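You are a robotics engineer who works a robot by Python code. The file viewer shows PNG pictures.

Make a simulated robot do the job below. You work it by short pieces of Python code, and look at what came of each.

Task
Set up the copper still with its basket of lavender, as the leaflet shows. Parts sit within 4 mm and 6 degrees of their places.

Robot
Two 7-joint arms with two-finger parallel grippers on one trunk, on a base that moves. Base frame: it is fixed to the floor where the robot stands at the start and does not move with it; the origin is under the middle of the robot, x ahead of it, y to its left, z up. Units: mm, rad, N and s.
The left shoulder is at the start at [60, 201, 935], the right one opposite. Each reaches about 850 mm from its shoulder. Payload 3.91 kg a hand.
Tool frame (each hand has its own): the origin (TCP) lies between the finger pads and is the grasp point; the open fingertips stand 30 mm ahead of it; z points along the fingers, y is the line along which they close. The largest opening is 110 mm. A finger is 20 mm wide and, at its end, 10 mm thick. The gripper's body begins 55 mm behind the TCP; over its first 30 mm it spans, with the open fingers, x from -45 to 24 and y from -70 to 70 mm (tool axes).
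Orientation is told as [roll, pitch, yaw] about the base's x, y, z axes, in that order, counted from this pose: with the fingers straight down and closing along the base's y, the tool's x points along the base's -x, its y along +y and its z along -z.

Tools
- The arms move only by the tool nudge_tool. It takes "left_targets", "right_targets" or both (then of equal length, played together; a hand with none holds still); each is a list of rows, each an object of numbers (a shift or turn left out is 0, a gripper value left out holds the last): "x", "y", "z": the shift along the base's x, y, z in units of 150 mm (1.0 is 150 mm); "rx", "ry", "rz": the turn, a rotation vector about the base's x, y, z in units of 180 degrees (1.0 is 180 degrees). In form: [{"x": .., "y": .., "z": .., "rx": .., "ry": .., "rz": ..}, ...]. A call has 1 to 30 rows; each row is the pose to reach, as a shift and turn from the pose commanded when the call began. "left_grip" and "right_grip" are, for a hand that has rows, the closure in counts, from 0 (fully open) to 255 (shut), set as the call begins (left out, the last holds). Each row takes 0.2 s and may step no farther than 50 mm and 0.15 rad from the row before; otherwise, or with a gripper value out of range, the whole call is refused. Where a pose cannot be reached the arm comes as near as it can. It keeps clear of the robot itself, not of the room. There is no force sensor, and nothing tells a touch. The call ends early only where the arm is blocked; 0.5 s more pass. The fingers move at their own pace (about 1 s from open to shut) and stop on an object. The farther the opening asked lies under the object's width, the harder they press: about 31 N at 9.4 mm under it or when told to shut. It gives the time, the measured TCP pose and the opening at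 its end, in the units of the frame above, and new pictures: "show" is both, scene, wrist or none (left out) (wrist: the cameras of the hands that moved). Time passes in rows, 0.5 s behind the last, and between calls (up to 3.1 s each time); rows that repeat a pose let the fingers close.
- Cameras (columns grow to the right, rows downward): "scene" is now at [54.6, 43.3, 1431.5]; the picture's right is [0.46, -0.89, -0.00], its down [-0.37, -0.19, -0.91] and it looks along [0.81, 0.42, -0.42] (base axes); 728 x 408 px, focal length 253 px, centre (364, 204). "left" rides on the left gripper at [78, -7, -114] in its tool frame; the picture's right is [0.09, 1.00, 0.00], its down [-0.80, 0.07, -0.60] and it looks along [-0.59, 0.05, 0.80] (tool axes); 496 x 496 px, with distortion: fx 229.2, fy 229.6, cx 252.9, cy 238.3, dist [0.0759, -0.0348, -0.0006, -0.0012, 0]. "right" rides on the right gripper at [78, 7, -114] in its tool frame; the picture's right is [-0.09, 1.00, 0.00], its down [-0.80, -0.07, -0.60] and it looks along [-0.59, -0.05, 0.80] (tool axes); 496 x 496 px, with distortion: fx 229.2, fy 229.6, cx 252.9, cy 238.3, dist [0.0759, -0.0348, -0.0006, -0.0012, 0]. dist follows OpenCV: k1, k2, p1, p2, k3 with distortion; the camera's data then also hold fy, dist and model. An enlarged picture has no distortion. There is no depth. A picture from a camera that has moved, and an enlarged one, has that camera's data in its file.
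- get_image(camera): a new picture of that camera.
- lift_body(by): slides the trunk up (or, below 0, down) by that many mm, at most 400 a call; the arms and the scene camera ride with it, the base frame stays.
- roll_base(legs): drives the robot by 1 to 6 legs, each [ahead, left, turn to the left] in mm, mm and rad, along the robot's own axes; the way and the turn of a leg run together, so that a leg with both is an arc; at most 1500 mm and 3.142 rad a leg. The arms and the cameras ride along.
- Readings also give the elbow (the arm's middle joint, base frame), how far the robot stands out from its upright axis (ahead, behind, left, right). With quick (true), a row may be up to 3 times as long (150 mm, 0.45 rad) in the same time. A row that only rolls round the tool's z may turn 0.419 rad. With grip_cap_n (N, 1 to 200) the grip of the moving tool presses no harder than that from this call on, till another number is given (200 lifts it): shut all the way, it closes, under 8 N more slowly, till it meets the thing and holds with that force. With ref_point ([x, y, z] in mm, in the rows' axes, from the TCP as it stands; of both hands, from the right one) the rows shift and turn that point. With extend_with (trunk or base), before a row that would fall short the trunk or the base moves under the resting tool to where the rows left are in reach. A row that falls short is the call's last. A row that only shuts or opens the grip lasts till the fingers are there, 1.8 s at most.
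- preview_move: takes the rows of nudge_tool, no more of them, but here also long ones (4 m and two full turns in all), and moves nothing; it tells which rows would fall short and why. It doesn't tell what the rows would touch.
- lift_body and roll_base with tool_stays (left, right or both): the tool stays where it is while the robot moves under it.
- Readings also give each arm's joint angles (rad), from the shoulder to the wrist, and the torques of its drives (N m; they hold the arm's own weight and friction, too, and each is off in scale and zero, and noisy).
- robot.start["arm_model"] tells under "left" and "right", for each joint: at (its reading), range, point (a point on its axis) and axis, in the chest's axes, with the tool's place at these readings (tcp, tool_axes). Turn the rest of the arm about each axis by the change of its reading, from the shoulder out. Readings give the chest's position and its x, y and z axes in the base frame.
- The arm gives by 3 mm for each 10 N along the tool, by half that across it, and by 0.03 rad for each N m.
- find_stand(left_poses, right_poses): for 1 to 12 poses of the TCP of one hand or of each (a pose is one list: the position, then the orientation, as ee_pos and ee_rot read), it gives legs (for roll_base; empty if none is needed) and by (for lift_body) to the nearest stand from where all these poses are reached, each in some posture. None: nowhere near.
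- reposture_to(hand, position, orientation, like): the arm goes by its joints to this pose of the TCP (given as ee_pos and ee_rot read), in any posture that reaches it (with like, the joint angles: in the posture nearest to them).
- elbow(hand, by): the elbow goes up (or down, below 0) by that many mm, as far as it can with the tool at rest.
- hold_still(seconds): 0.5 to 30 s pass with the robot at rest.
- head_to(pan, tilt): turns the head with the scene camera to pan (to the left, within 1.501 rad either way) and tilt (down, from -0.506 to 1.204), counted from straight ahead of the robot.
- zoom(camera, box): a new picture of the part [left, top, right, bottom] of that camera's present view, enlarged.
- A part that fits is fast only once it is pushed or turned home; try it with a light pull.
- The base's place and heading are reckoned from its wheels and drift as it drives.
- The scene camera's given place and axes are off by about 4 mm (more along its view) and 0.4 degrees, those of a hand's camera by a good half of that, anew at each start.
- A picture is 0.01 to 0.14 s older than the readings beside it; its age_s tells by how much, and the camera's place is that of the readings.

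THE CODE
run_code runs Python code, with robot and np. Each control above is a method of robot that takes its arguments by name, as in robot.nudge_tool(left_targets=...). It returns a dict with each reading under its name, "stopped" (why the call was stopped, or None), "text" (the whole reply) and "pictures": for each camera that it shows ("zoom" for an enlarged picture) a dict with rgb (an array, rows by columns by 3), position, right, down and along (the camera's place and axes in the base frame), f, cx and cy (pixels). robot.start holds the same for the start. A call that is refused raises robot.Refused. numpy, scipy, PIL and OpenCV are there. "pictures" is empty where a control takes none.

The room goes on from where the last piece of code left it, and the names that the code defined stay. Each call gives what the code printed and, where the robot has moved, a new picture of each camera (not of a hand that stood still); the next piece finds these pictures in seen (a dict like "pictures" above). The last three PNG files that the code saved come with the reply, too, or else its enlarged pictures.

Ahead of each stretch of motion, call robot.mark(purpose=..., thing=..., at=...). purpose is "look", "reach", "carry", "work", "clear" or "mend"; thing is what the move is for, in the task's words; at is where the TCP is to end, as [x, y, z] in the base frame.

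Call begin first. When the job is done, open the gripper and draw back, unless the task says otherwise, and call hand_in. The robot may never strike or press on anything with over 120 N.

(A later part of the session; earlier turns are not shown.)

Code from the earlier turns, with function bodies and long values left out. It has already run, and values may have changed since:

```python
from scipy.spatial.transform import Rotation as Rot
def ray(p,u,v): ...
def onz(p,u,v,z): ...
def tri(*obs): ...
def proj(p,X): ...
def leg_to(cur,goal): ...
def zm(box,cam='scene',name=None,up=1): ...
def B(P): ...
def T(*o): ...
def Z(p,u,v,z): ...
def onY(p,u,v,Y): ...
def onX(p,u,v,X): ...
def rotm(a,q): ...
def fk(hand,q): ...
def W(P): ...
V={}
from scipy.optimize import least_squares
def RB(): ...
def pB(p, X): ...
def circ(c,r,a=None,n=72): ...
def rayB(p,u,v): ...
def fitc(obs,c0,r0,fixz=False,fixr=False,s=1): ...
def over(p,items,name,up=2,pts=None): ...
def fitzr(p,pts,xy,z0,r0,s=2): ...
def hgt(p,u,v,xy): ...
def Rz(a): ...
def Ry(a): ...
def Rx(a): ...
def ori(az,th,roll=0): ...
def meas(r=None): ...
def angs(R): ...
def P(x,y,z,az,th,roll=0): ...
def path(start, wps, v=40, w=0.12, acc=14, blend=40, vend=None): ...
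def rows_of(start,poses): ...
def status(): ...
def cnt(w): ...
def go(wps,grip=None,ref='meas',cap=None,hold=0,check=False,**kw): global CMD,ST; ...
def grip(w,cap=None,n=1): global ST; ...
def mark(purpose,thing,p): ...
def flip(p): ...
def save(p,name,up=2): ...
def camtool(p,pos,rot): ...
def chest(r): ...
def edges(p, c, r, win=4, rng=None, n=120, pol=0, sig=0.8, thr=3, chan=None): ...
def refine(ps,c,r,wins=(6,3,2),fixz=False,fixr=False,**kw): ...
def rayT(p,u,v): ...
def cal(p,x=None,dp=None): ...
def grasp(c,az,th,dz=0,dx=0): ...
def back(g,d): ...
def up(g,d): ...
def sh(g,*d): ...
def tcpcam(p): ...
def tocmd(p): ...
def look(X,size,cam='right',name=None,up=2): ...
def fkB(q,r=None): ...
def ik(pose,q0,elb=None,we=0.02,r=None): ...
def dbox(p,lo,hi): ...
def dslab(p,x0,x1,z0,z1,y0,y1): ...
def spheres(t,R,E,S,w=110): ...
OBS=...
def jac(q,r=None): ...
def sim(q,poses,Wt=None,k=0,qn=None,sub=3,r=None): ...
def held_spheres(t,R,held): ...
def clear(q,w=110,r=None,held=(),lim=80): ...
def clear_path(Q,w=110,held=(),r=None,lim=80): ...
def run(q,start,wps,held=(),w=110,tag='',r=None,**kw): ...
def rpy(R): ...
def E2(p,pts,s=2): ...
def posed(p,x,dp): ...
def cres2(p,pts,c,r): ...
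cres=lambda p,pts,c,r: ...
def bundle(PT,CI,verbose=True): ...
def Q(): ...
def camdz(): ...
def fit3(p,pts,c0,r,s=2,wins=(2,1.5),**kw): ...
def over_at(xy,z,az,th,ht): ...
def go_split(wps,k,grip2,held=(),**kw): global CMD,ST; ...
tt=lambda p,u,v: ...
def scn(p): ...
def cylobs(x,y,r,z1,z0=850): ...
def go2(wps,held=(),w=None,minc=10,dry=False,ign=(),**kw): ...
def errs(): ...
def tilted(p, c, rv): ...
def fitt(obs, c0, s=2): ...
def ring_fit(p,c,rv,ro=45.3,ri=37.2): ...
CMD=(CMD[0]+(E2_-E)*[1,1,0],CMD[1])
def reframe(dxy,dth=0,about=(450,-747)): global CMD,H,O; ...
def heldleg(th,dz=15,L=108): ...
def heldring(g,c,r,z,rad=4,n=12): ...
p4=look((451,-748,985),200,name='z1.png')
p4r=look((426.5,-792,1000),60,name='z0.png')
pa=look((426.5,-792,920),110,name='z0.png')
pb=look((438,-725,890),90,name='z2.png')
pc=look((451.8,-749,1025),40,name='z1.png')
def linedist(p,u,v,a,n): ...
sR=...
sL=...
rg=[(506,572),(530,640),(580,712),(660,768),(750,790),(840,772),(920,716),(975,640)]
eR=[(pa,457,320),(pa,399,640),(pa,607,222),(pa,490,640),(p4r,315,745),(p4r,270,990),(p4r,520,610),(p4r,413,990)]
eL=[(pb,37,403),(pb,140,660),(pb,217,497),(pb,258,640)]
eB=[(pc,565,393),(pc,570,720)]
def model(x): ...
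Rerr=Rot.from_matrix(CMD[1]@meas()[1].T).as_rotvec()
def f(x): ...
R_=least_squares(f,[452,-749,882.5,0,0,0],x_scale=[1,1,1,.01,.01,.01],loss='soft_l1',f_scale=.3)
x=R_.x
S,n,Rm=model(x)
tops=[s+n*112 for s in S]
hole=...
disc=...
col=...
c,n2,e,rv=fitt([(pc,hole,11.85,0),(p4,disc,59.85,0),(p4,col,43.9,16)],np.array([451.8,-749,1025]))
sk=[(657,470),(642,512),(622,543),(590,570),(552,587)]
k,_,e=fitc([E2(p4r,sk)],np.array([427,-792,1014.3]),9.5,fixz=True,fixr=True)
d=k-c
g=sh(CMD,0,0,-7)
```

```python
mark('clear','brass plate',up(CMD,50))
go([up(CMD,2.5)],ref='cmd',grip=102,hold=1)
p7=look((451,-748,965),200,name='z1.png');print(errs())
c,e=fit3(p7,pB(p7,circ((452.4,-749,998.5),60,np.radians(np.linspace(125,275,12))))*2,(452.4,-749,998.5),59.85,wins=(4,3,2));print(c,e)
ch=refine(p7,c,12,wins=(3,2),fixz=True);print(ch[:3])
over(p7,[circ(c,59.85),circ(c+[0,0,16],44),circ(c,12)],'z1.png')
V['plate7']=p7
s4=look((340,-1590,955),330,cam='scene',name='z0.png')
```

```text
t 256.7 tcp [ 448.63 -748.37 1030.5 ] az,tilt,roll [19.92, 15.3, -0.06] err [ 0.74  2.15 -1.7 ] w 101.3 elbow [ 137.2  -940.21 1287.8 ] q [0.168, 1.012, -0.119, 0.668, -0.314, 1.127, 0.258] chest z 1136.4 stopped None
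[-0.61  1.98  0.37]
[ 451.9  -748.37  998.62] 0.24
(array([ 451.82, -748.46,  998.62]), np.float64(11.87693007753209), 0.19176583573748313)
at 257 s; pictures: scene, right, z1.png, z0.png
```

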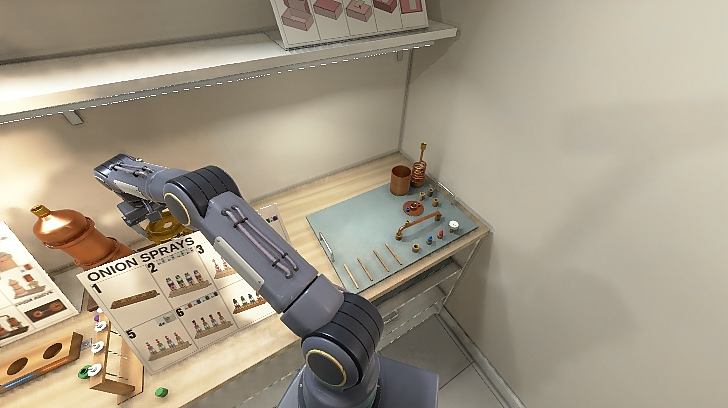

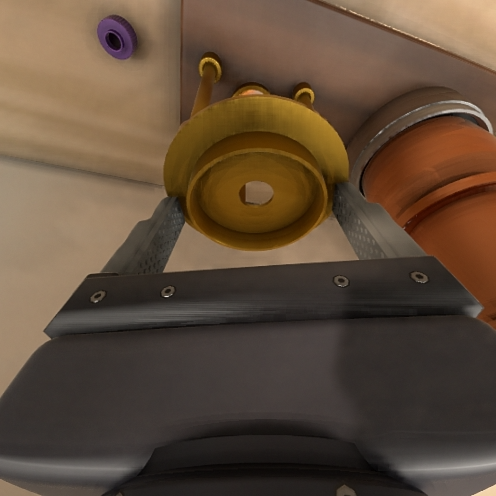

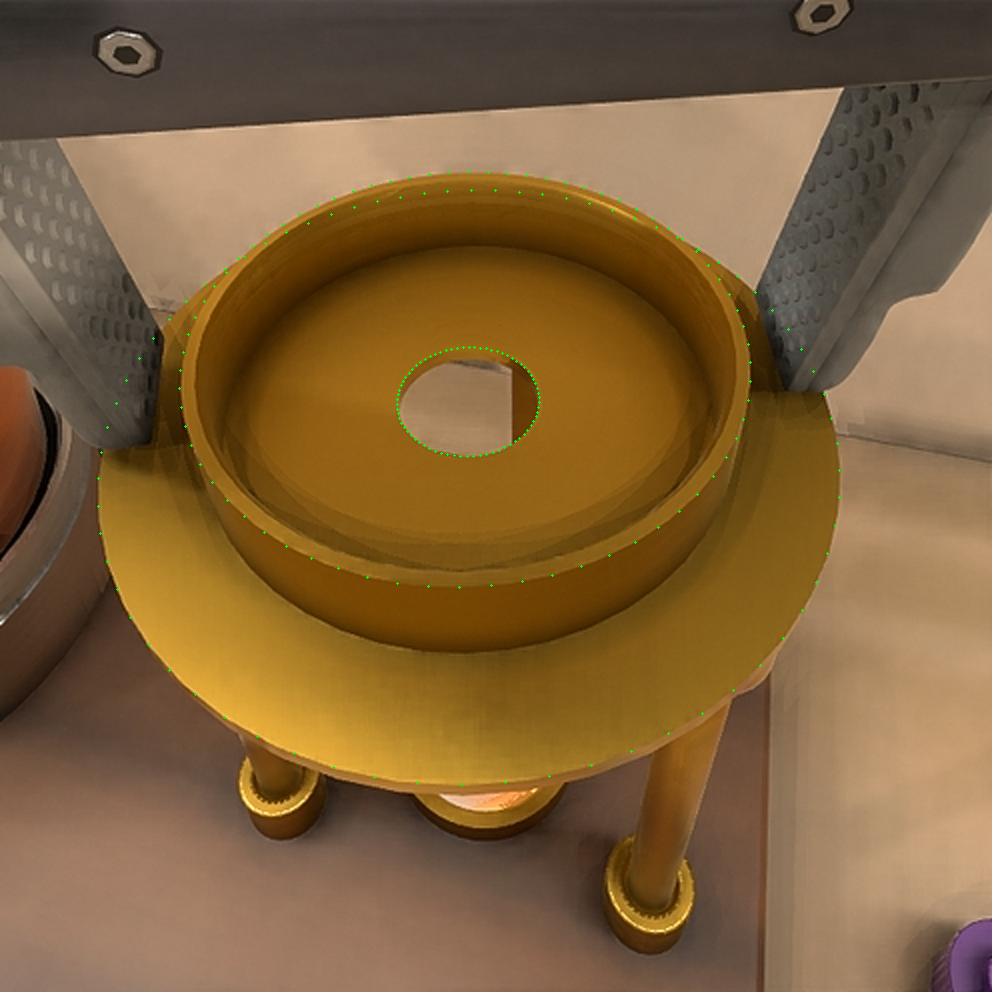

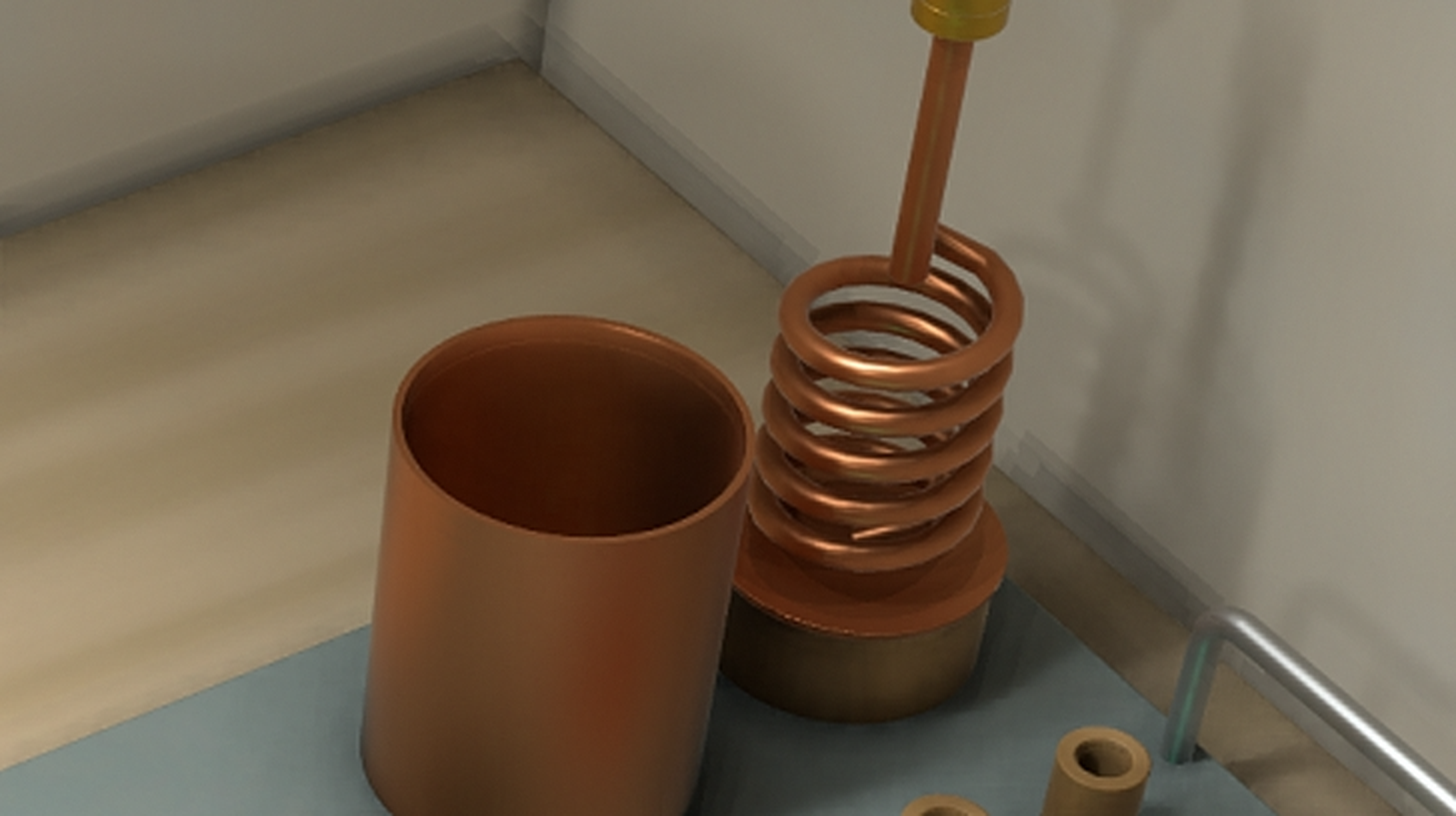

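```python
s4c=scn(s4);cA=V['canA'];kA=V['coilA']
rimS=[(393,410),(410,368),(460,330),(550,315),(640,330),(710,370),(755,430),(735,485),(680,527),(600,543),(510,530),(440,490),(402,445)]
rimA=[(0,457),(100,400),(200,355),(310,330),(380,338),(430,370),(455,425),(440,510),(390,600),(300,705),(200,790),(100,853),(0,895)]
print(fitc([E2(s4c,rimS),E2(cA,rimA)],np.array([343,-1546,961.]),40),fit3(cA,rimA,(343,-1546,961),40,wins=None))
dS=[(735,590),(790,622),(870,636),(940,625),(990,592),(1009,550),(995,512)]
dA=[(276,770),(290,820),(335,862),(420,884),(520,865),(610,805),(675,725),(693,650),(670,592),(290,705)]
print(fitc([E2(s4c,dS),E2(kA,dA)],np.array([338,-1638,890.]),34))
print(T((s4c,908/2,275/2),(kA,386/2,355/2)))
OBS['plate']=lambda p:np.minimum(cylobs(451.3,-747,60,1000,985)(p),cylobs(451.3,-747,44,1015.5,985)(p))
for azp,azq,th in((-40,10,35),(-50,10,35),(-60,15,40)):
    gc=grasp((343,-1546,948),azp,th,15,0)
    wps=[up(CMD,45),P(450,-980,1070,5,22),P(385,-1280,1060,azp*.6,th),up(gc,70),gc]
    q=run(Q(),CMD,wps,w=102,tag=f'{azp} {azq} {th}',v=46,blend=[22,90,90,40])
    hd=heldring(gc,(343,-1546),40,868)+heldring(gc,(343,-1546),40,957)
    gq=sh(grasp((451.3,-747.5,948),azq,th,15,0),0,0,999-863.5)
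    ok=OBS.pop('can')
    q=run(q,gc,[up(gc,90),P(410,-1250,1110,(azp*2+azq)/3,th),P(455,-950,1140,(azp+azq*4)/5,th),up(gq,45),up(gq,22)],w=80,tag='   place',v=46,held=hd,blend=[55,90,90,20]);OBS['can']=ok
```

```text
(array([  340.52, -1544.11,   961.76]), np.float64(39.85711899861585), 0.5956622148047631) (array([  341.22, -1544.38,   960.55]), 0.16)
(array([  341.93, -1637.07,   890.36]), np.float64(35.989152687699594), 0.4062730517793304)
(array([  338.4 , -1634.23,   970.88]), [0.5, 0.5])
-40 10 35 23 q [ 1.57  0.72 -0.04  1.08  0.24  0.39 -0.3 ] E [   71. -1271.  1298.] err 0.0 lim 3 0.57 dq 0.18 {'stL': (12, 51, 0), 'stR': (36, 47, 0), 'plate': (-1, 51, 0), 'onion': (19, 45, 9), 'can': (3, 47, 21), 'coil': (7, 47, 20)}
   place 23 q [ 0.02  0.76 -0.18  1.02 -0.62  0.81  0.7 ] E [  92. -959. 1364.] err 0.0 lim 0 0.68 dq 0.13 {'coil': (11, 47, 0), 'onion': (39, 45, 12), 'shelf': (26, 21, 17), 'plate': (6, 57, 22), 'stB': (28, 65, 22), 'stL': (27, 57, 22), 'stR': (27, 61, 22)}
-50 10 35 23 q [ 1.45  0.73 -0.2   1.08  0.13  0.39  0.03] E [   90. -1251.  1297.] err 0.0 lim 3 0.57 dq 0.18 {'stL': (12, 51, 0), 'stR': (36, 47, 0), 'plate': (-1, 51, 0), 'onion': (19, 45, 9), 'can': (3, 47, 21), 'coil': (17, 47, 20)}
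   place 23 q [ 0.    0.77 -0.22  1.02 -0.59  0.8   0.69] E [  89. -956. 1365.] err 0.0 lim 0 0.81 dq 0.13 {'coil': (17, 76, 0), 'onion': (39, 45, 22), 'shelf': (26, 21, 17), 'plate': (6, 57, 22), 'stB': (28, 65, 22), 'stL': (27, 57, 22), 'stR': (27, 61, 22)}
-60 15 40 23 q [ 1.3   0.74 -0.37  1.14 -0.09  0.29  0.48] E [  111. -1226.  1295.] err 0.0 lim 3 0.57 dq 0.18 {'stL': (12, 51, 0), 'stR': (36, 47, 0), 'plate': (-1, 51, 0), 'onion': (17, 45, 9), 'can': (3, 51, 21), 'coil': (26, 47, 20)}
   place 23 q [-0.01  0.72 -0.26  1.14 -0.62  0.62  0.67] E [  81. -964. 1376.] err 0.0 lim 0 0.95 dq 0.13 {'coil': (17, 76, 0), 'onion': (30, 45, 12), 'shelf': (42, 21, 17), 'plate': (6, 57, 22), 'stB': (29, 64, 22), 'stL': (28, 57, 22), 'stR': (28, 60, 22)}
at 257 s; pictures: none, as the robot has not moved
```

```python
OBS['can']=cylobs(340.5,-1544,40,962)
OBS['coil']=lambda p:np.minimum.reduce([cylobs(340,-1636,36,893)(p),cylobs(340,-1636,30,976)(p),cylobs(340,-1636,13,1061)(p)])
gc=grasp((341,-1544.5,948),-52,35,15,0)
mark('reach','copper can',gc)
go2([up(CMD,45),P(455,-980,1072,5,20),P(390,-1280,1060,-30,33),up(gc,75),up(gc,40)],v=46,blend=[22,90,90,32],ign=('plate','can'),vend=10)
c1=look((341,-1544.5,925),170,name='z1.png');print(errs())
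cc,e=fit3(c1,pB(c1,circ((341,-1544.5,961),40,n=16))*2,(341,-1544.5,961),40,wins=None)
over(c1,[circ((341,-1544.5,961),40),circ((341,-1544.5,862.5),40)],'z1.png')
V['coilB']=look((340,-1636,960),200,name='z0.png')
```

```text
plan 23 q [ 1.4   0.66 -0.26  1.09  0.13  0.46  0.08] lim 3 0.57 dq 0.17 {'stL': (12, 51, 0), 'stR': (36, 47, 0), 'plate': (28, 51, 3), 'onion': (28, 45, 9), 'coil': (26, 47, 22)}
t 261.7 tcp [  335.99 -1536.31  1001.1 ] az,tilt,roll [-52.0, 35.07, 0.28] err [0.28 1.41 0.81] w 101.3 elbow [   83.97 -1236.82  1323.9 ] q [1.398, 0.644, -0.262, 1.101, 0.136, 0.454, 0.08] chest z 1136.1 stopped None
[-0.62  0.75  1.65]
at 262 s; pictures: scene, right, z1.png, z0.png
```

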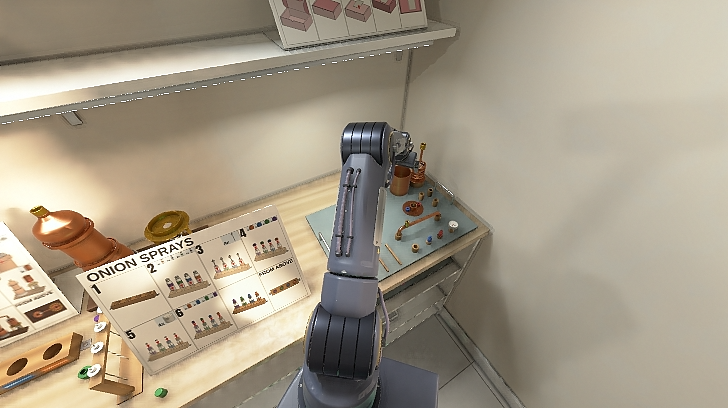

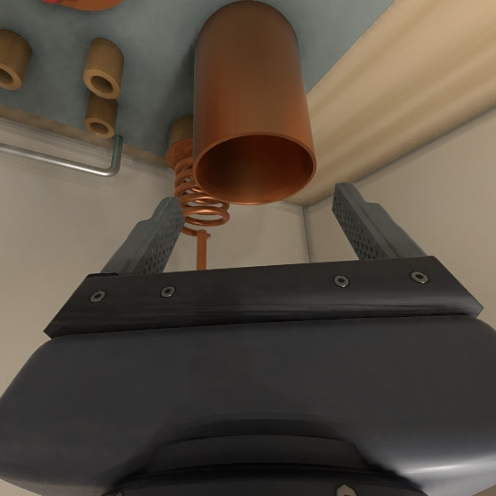

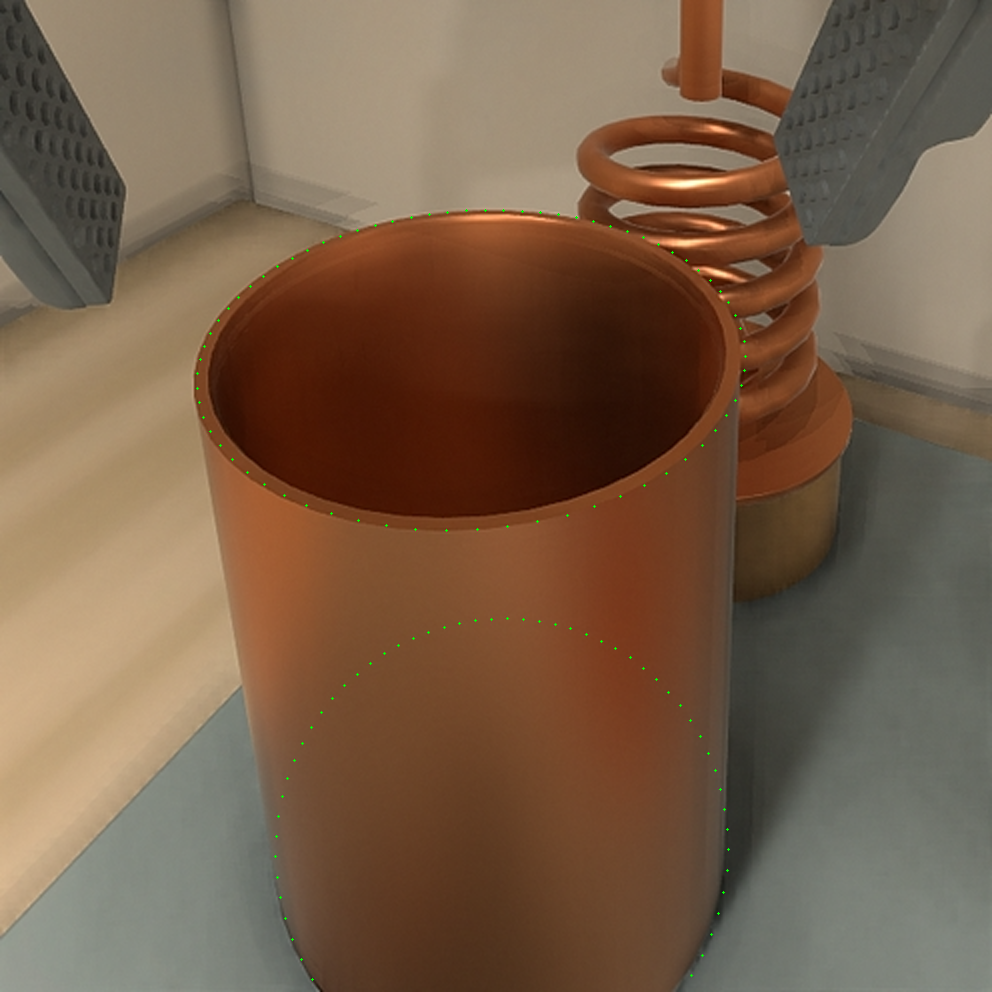

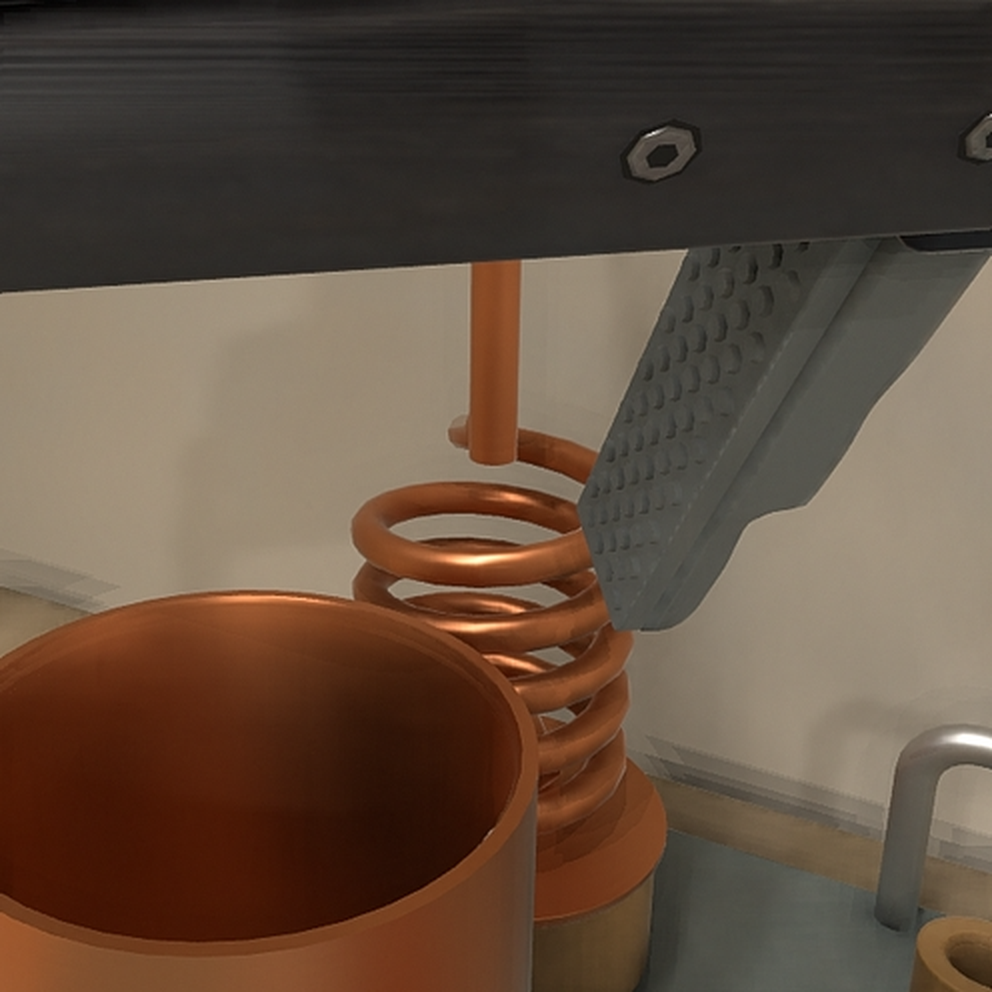

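```python
cc,r,e,o=refine(c1,np.array([341.4,-1544.2,961]),40,wins=(3,2),fixr=True,rng=[(-130,100)]);print(cc,e)
gc=grasp((341.2,-1544.2,947),-52,35,15,0)
mark('reach','copper can',gc)
go2([gc],v=30,vend=8,ign=('can',))
grip(60,cap=25)
c2=look((341.2,-1544.2,910),190,name='z1.png');print(errs())
cc,r,e,o=refine(c2,np.array([341.2,-1544.2,961]),40,wins=(3,2),fixr=True,rng=[(-70,70),(130,230)]);print(cc,e)
over(c2,[circ(cc,40),circ(cc-[0,0,98.5],40)],'z1.png')
```

```text
[  341.59 -1544.25   960.82] 0.07578488880277627
plan 4 q [ 1.4   0.72 -0.26  1.1   0.14  0.38  0.09] lim 0 0.85 dq 0.04 {'coil': (26, 47, 0)}
t 263.6 tcp [  333.95 -1536.11   960.7 ] az,tilt,roll [-52.0, 35.07, 0.28] err [-1.96  1.31  1.41] w 101.3 elbow [   92.79 -1243.17  1300.  ] q [1.407, 0.712, -0.25, 1.114, 0.147, 0.374, 0.077] chest z 1136.1 stopped None
t 264.9 tcp [  335.1  -1534.69   959.5 ] az,tilt,roll [-51.93, 35.12, 0.05] err [-0.81  2.73  0.21] w 78.0 elbow [   94.07 -1241.9   1301.8 ] q [1.403, 0.712, -0.255, 1.114, 0.145, 0.372, 0.08] chest z 1136.1 stopped None
[-1.17  1.77  1.32]
[  341.86 -1544.64   961.31] 0.07646161576220357
at 265 s; pictures: scene, right, z1.png
```

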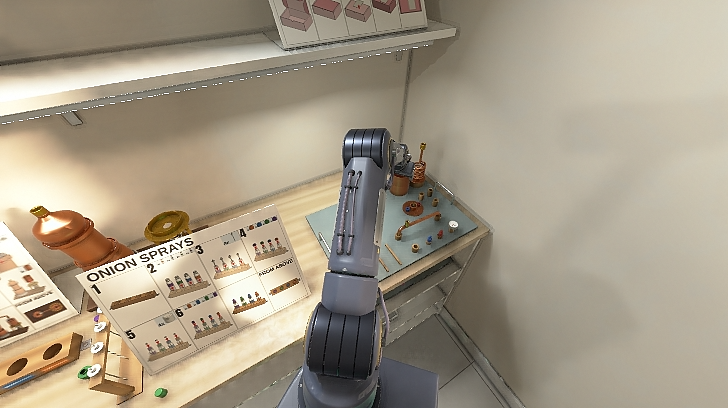

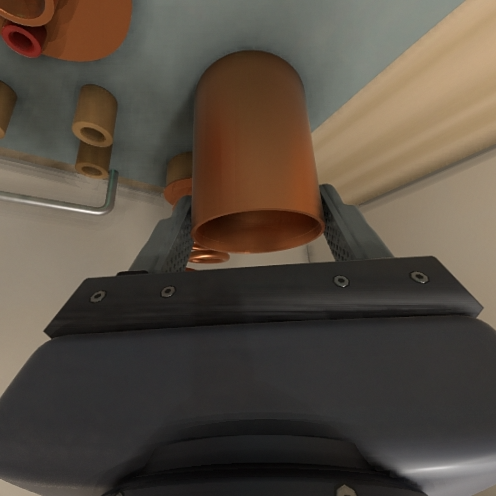

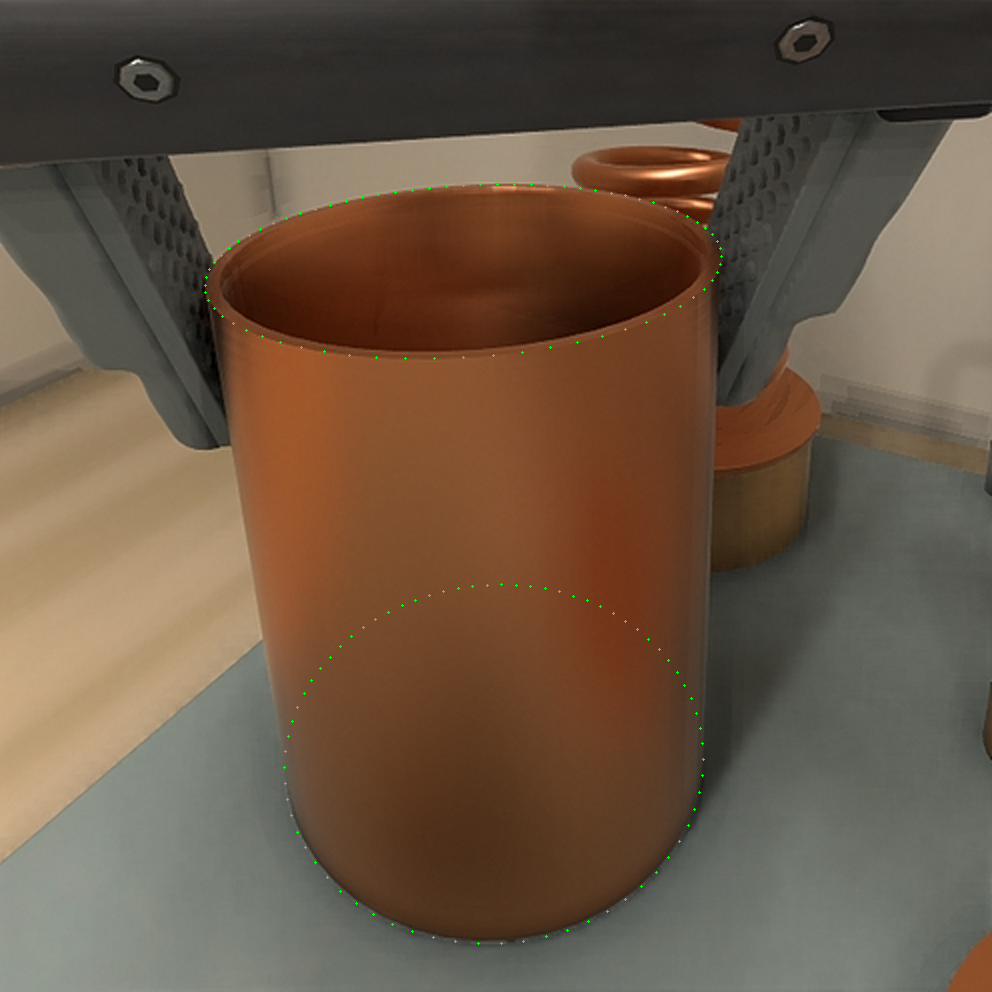

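```python
cB=np.array([341.8,-1544.6,862.5]);HT=CMD[1].T@(cB-CMD[0]);print(HT)
hd=heldring(CMD,cB,40,866.5)+heldring(CMD,cB,40,957)
OBS.pop('can')
hv=over_at((451.9,-748.6),1020,12,35,HT)
mark('carry','copper can',over_at((451.3,-747),999,12,35,HT))
go2([up(CMD,80),P(410,-1250,1105,-30,35),P(455,-950,1140,3,35),up(hv,24),hv],v=45,blend=[50,90,90,18],held=hd,ign=('plate',),vend=7)
c3=look((452,-748.6,1015),125,name='z1.png');print(errs())
c3b=look((452,-748.6,1060),200,name='z0.png')
over(c3,[circ((451.9,-748.6,1020),40),circ((451.9,-748.6,1014.6),44)],'z1.png')
```

```text
[47.91  0.23 84.61]
plan 25 q [-0.01  0.77 -0.27  1.03 -0.52  0.77  0.62] lim 0 0.85 dq 0.12 {'coil': (15, 64, 0), 'onion': (37, 45, 12), 'shelf': (26, 21, 17), 'plate': (28, 57, 19), 'stB': (26, 65, 24), 'stL': (26, 57, 24), 'stR': (25, 61, 24)}
t 270.4 tcp [ 442.5  -747.92 1117.5 ] az,tilt,roll [11.95, 35.29, 0.05] err [-0.37  2.83  0.71] w 78.0 elbow [  85.88 -962.34 1366.8 ] q [0.005, 0.749, -0.215, 1.044, -0.576, 0.777, 0.653] chest z 1135.0 stopped None
[-1.9   2.48  1.56]
at 270 s; pictures: scene, right, z0.png, z1.png
```

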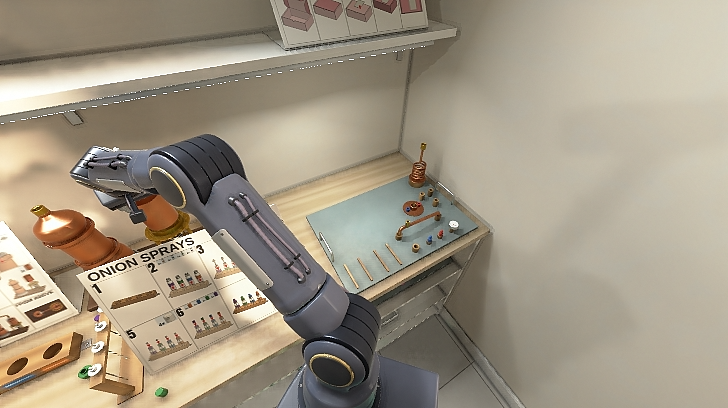

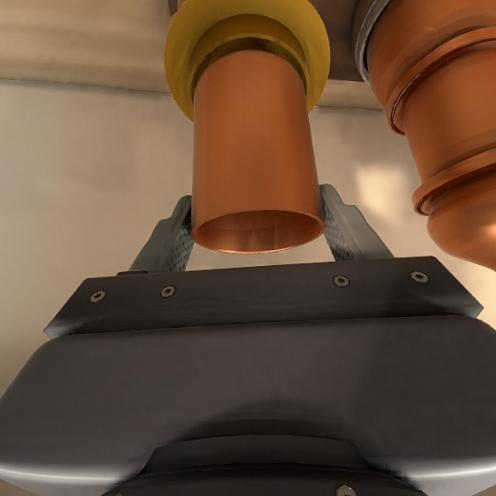

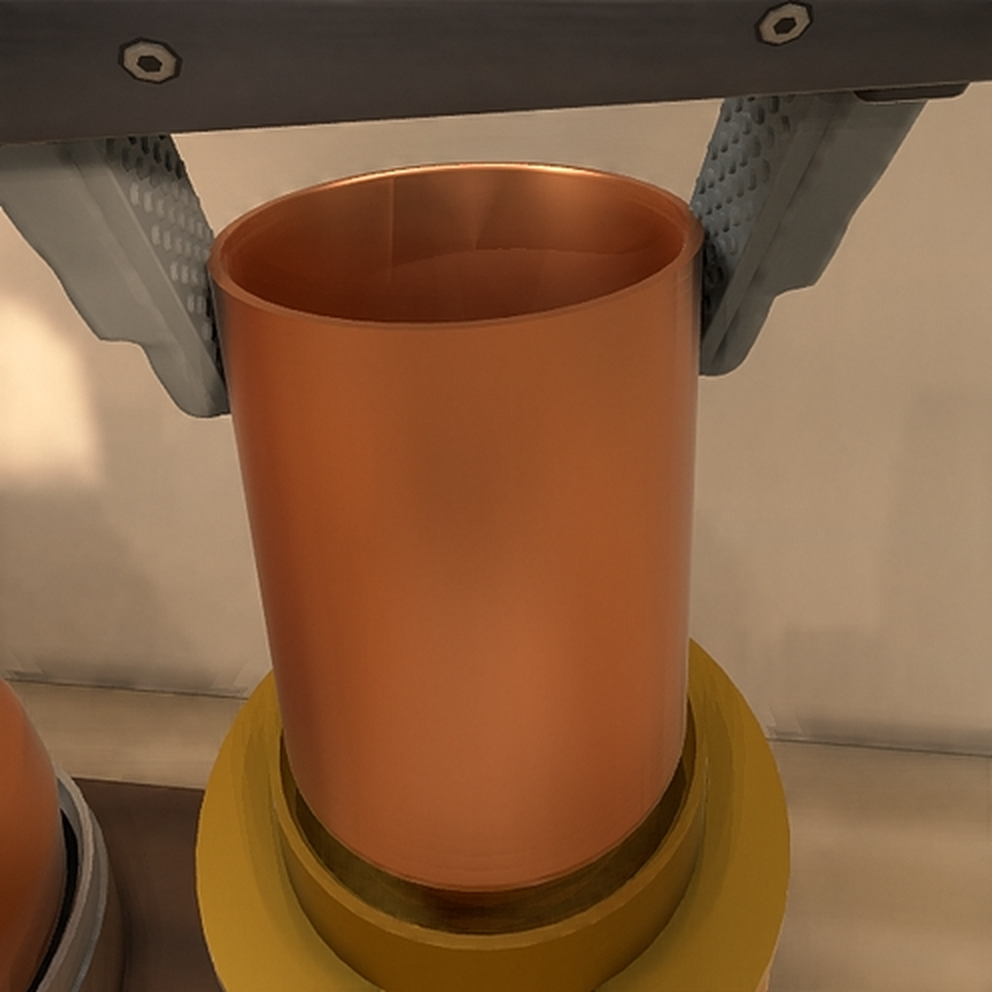

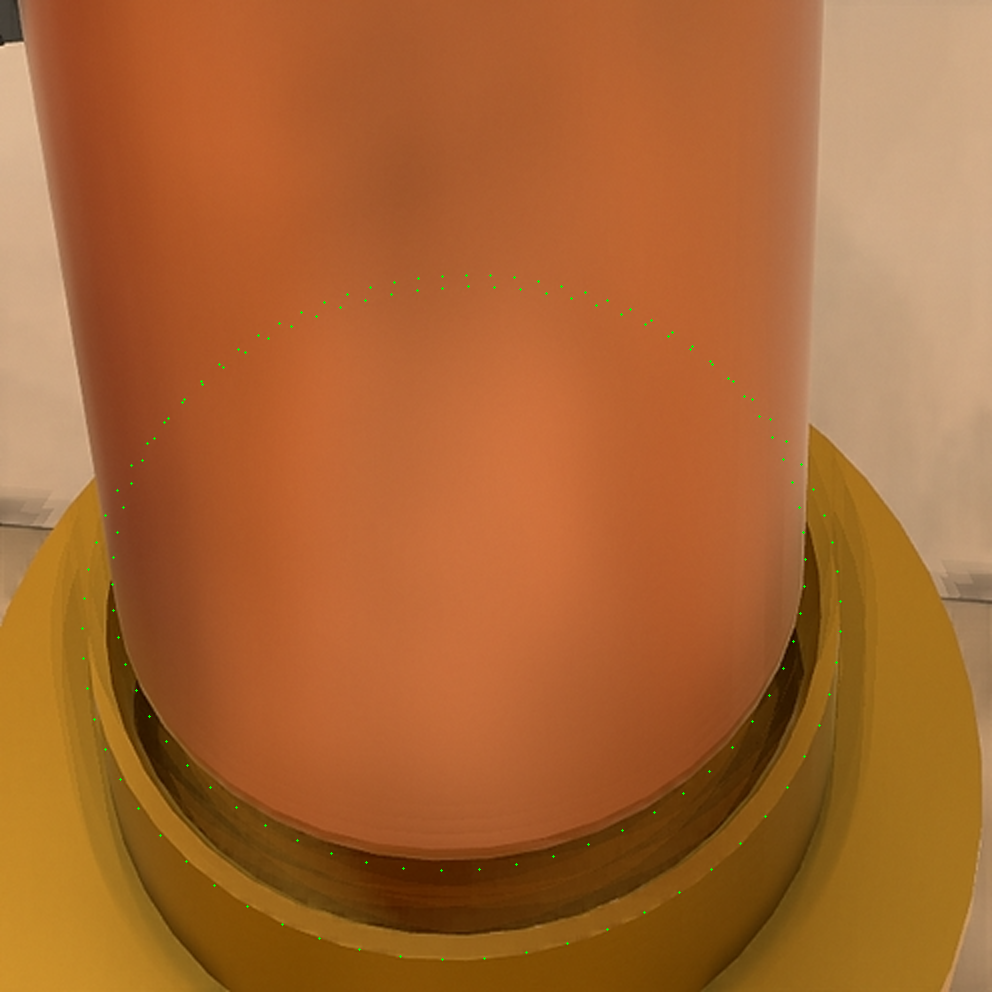

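```python
colp=[(91,660),(102,720),(135,790),(190,855),(280,918),(370,950),(450,960),(560,944),(660,900),(745,835),(805,750),(835,670)]
coli=[(106,650),(125,720),(165,785),(225,850),(300,900),(380,927),(450,935),(550,920),(640,882),(720,825),(780,750),(815,670),(820,600)]
cb=[(117,620),(138,685),(180,745),(240,800),(330,843),(440,861),(550,846),(640,810),(720,752),(775,685),(800,610)]
print('collar out',fit3(c3,colp,(452,-748.6,1014),43.9,wins=None),fitc([E2(c3,colp)],np.array([452,-748.6,1013.6]),44,fixz=True))
print('collar in',fitc([E2(c3,coli)],np.array([452,-748.6,1013.6]),41.5,fixz=True))
dsc=[(273,673),(225,750),(200,830),(197,890),(220,985),(690,640),(745,705),(780,780),(791,860),(772,965)]
print('disc',fit3(c3b,dsc,(452,-748.6,998),59.85,wins=None))
print('can',fitc([E2(c3,cb)],np.array([452,-748.6,1021.3]),40,fixz=True))
cb2=[(290,800),(310,855),(360,903),(420,931),(490,940),(560,930),(630,893),(680,840),(702,780)]
print('can at pick',fitc([E2(c2,cb2)],np.array([341.8,-1544.6,863.8]),40,fixz=True))
cc,r,e,o=refine(c3b,np.array([451.9,-748.6,1118.8]),40,wins=(3,2),fixr=True,rng=[(-70,70),(130,230)]);print('rim',cc,e)
```

```text
collar out (array([ 453.16, -748.78, 1012.54]), 0.11) (array([ 452.22, -748.94, 1013.6 ]), np.float64(43.58763776058034), 0.1136276617643126)
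collar in (array([ 452.52, -748.91, 1013.6 ]), np.float64(41.700916141197624), 0.2167511291089374)
disc (array([ 452.35, -749.16,  995.35]), 0.18)
can (array([ 451.79, -748.92, 1021.3 ]), np.float64(39.94541027483966), 0.09590145843349242)
can at pick (array([  341.21, -1544.32,   863.8 ]), np.float64(39.73509226014892), 0.12331474777615593)
rim [ 454.7  -748.33 1116.94] 0.33013949059478465
at 270 s; pictures: none, as the robot has not moved
```

```python
g=sh(CMD,0.3,0,-23.8)
go2([g],v=9,acc=5,vend=3,ign=('plate',))
c4=look((452,-748.6,1050),200,name='z1.png');print(errs());camdz()
```

```text
plan 6 q [ 0.02  0.78 -0.22  1.07 -0.58  0.72  0.67] lim 3 1.0 dq 0.02 {'onion': (29, 45, 4)}
t 271.8 tcp [ 442.97 -747.1  1096.6 ] az,tilt,roll [11.83, 35.12, -0.05] err [-0.19  3.65  3.61] w 78.0 elbow [  91.01 -953.94 1362.1 ] q [0.01, 0.773, -0.229, 1.07, -0.585, 0.728, 0.675] chest z 1135.1 stopped None
[-1.42  2.81  4.08]
cam-cmd [-1.18  2.19  3.9 ] meas-cmd [-0.19  3.65  3.61] fk-cmd [-2.89  2.58  4.74] tq [-7.06, -15.44, 1.11, -4.9, -0.15, -0.9, 0.01]
at 272 s; pictures: scene, right, z1.png
```

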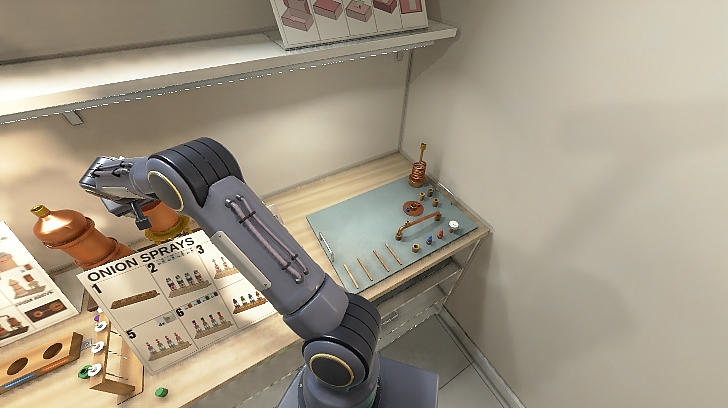

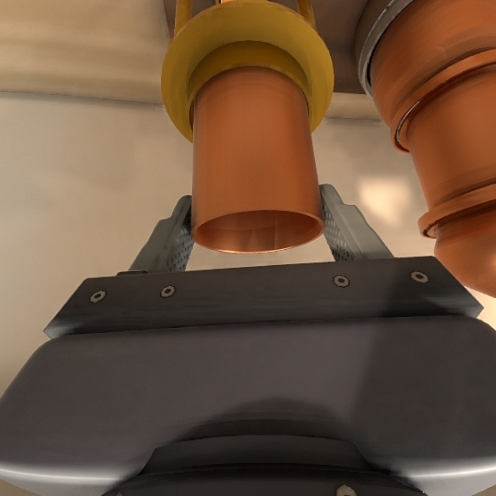

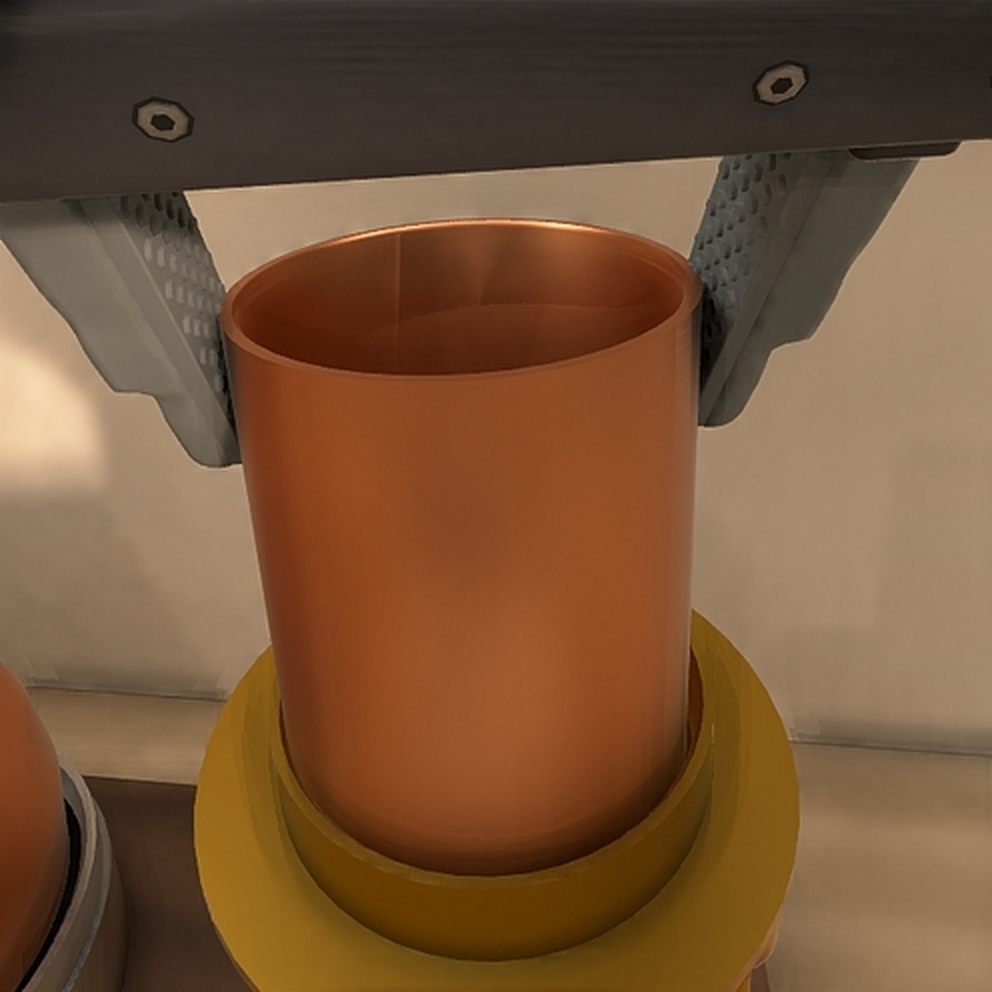

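```python
mark('clear','copper can',up(CMD,50))
go([up(CMD,2.5)],ref='cmd',grip=100,hold=1)
c5=look((452,-748.6,1050),200,name='z1.png');print(errs())
cc,r,e,o=refine(c5,np.array([452,-748.8,1097]),40,wins=(4,3,2),fixr=True,rng=[(-70,70),(130,230)]);print('rim',cc,e)
cd,r,e,o=refine(c5,np.array([452,-748.8,997]),59.85,wins=(4,3,2),fixr=True,rng=[(35,110),(-110,-35)]);print('disc',cd,e)
over(c5,[circ(cc,40),circ(cd,59.85),circ(cd+[0,0,16],43.9)],'z1.png')
V['can5']=c5
kB=V['coilB']
print('tube',T((kB,494/2,458/2),(V['coilA'],386/2,355/2)),np.linalg.norm(hgt(kB,470/2,300/2,(339,-1635))-hgt(kB,520/2,300/2,(339,-1635))))
s5=look((340,-1636,975),400,cam='scene',name='z0.png')
```

```text
t 273.1 tcp [ 442.15 -747.83 1095.7 ] az,tilt,roll [11.83, 35.12, -0.05] err [-1.01  2.92  0.21] w 99.8 elbow [  94.88 -957.72 1362.2 ] q [0.012, 0.771, -0.227, 1.072, -0.583, 0.728, 0.674] chest z 1135.1 stopped None
[-2.19  2.67  1.51]
rim [ 456.76 -747.57 1094.82] 0.2983646031414876
disc [ 453.   -748.74  997.29] 0.06841915260386279
tube (array([  341.14, -1636.06,   967.95]), [0.0, 0.0]) 8.83196893124709
at 273 s; pictures: scene, right, z1.png, z0.png
```

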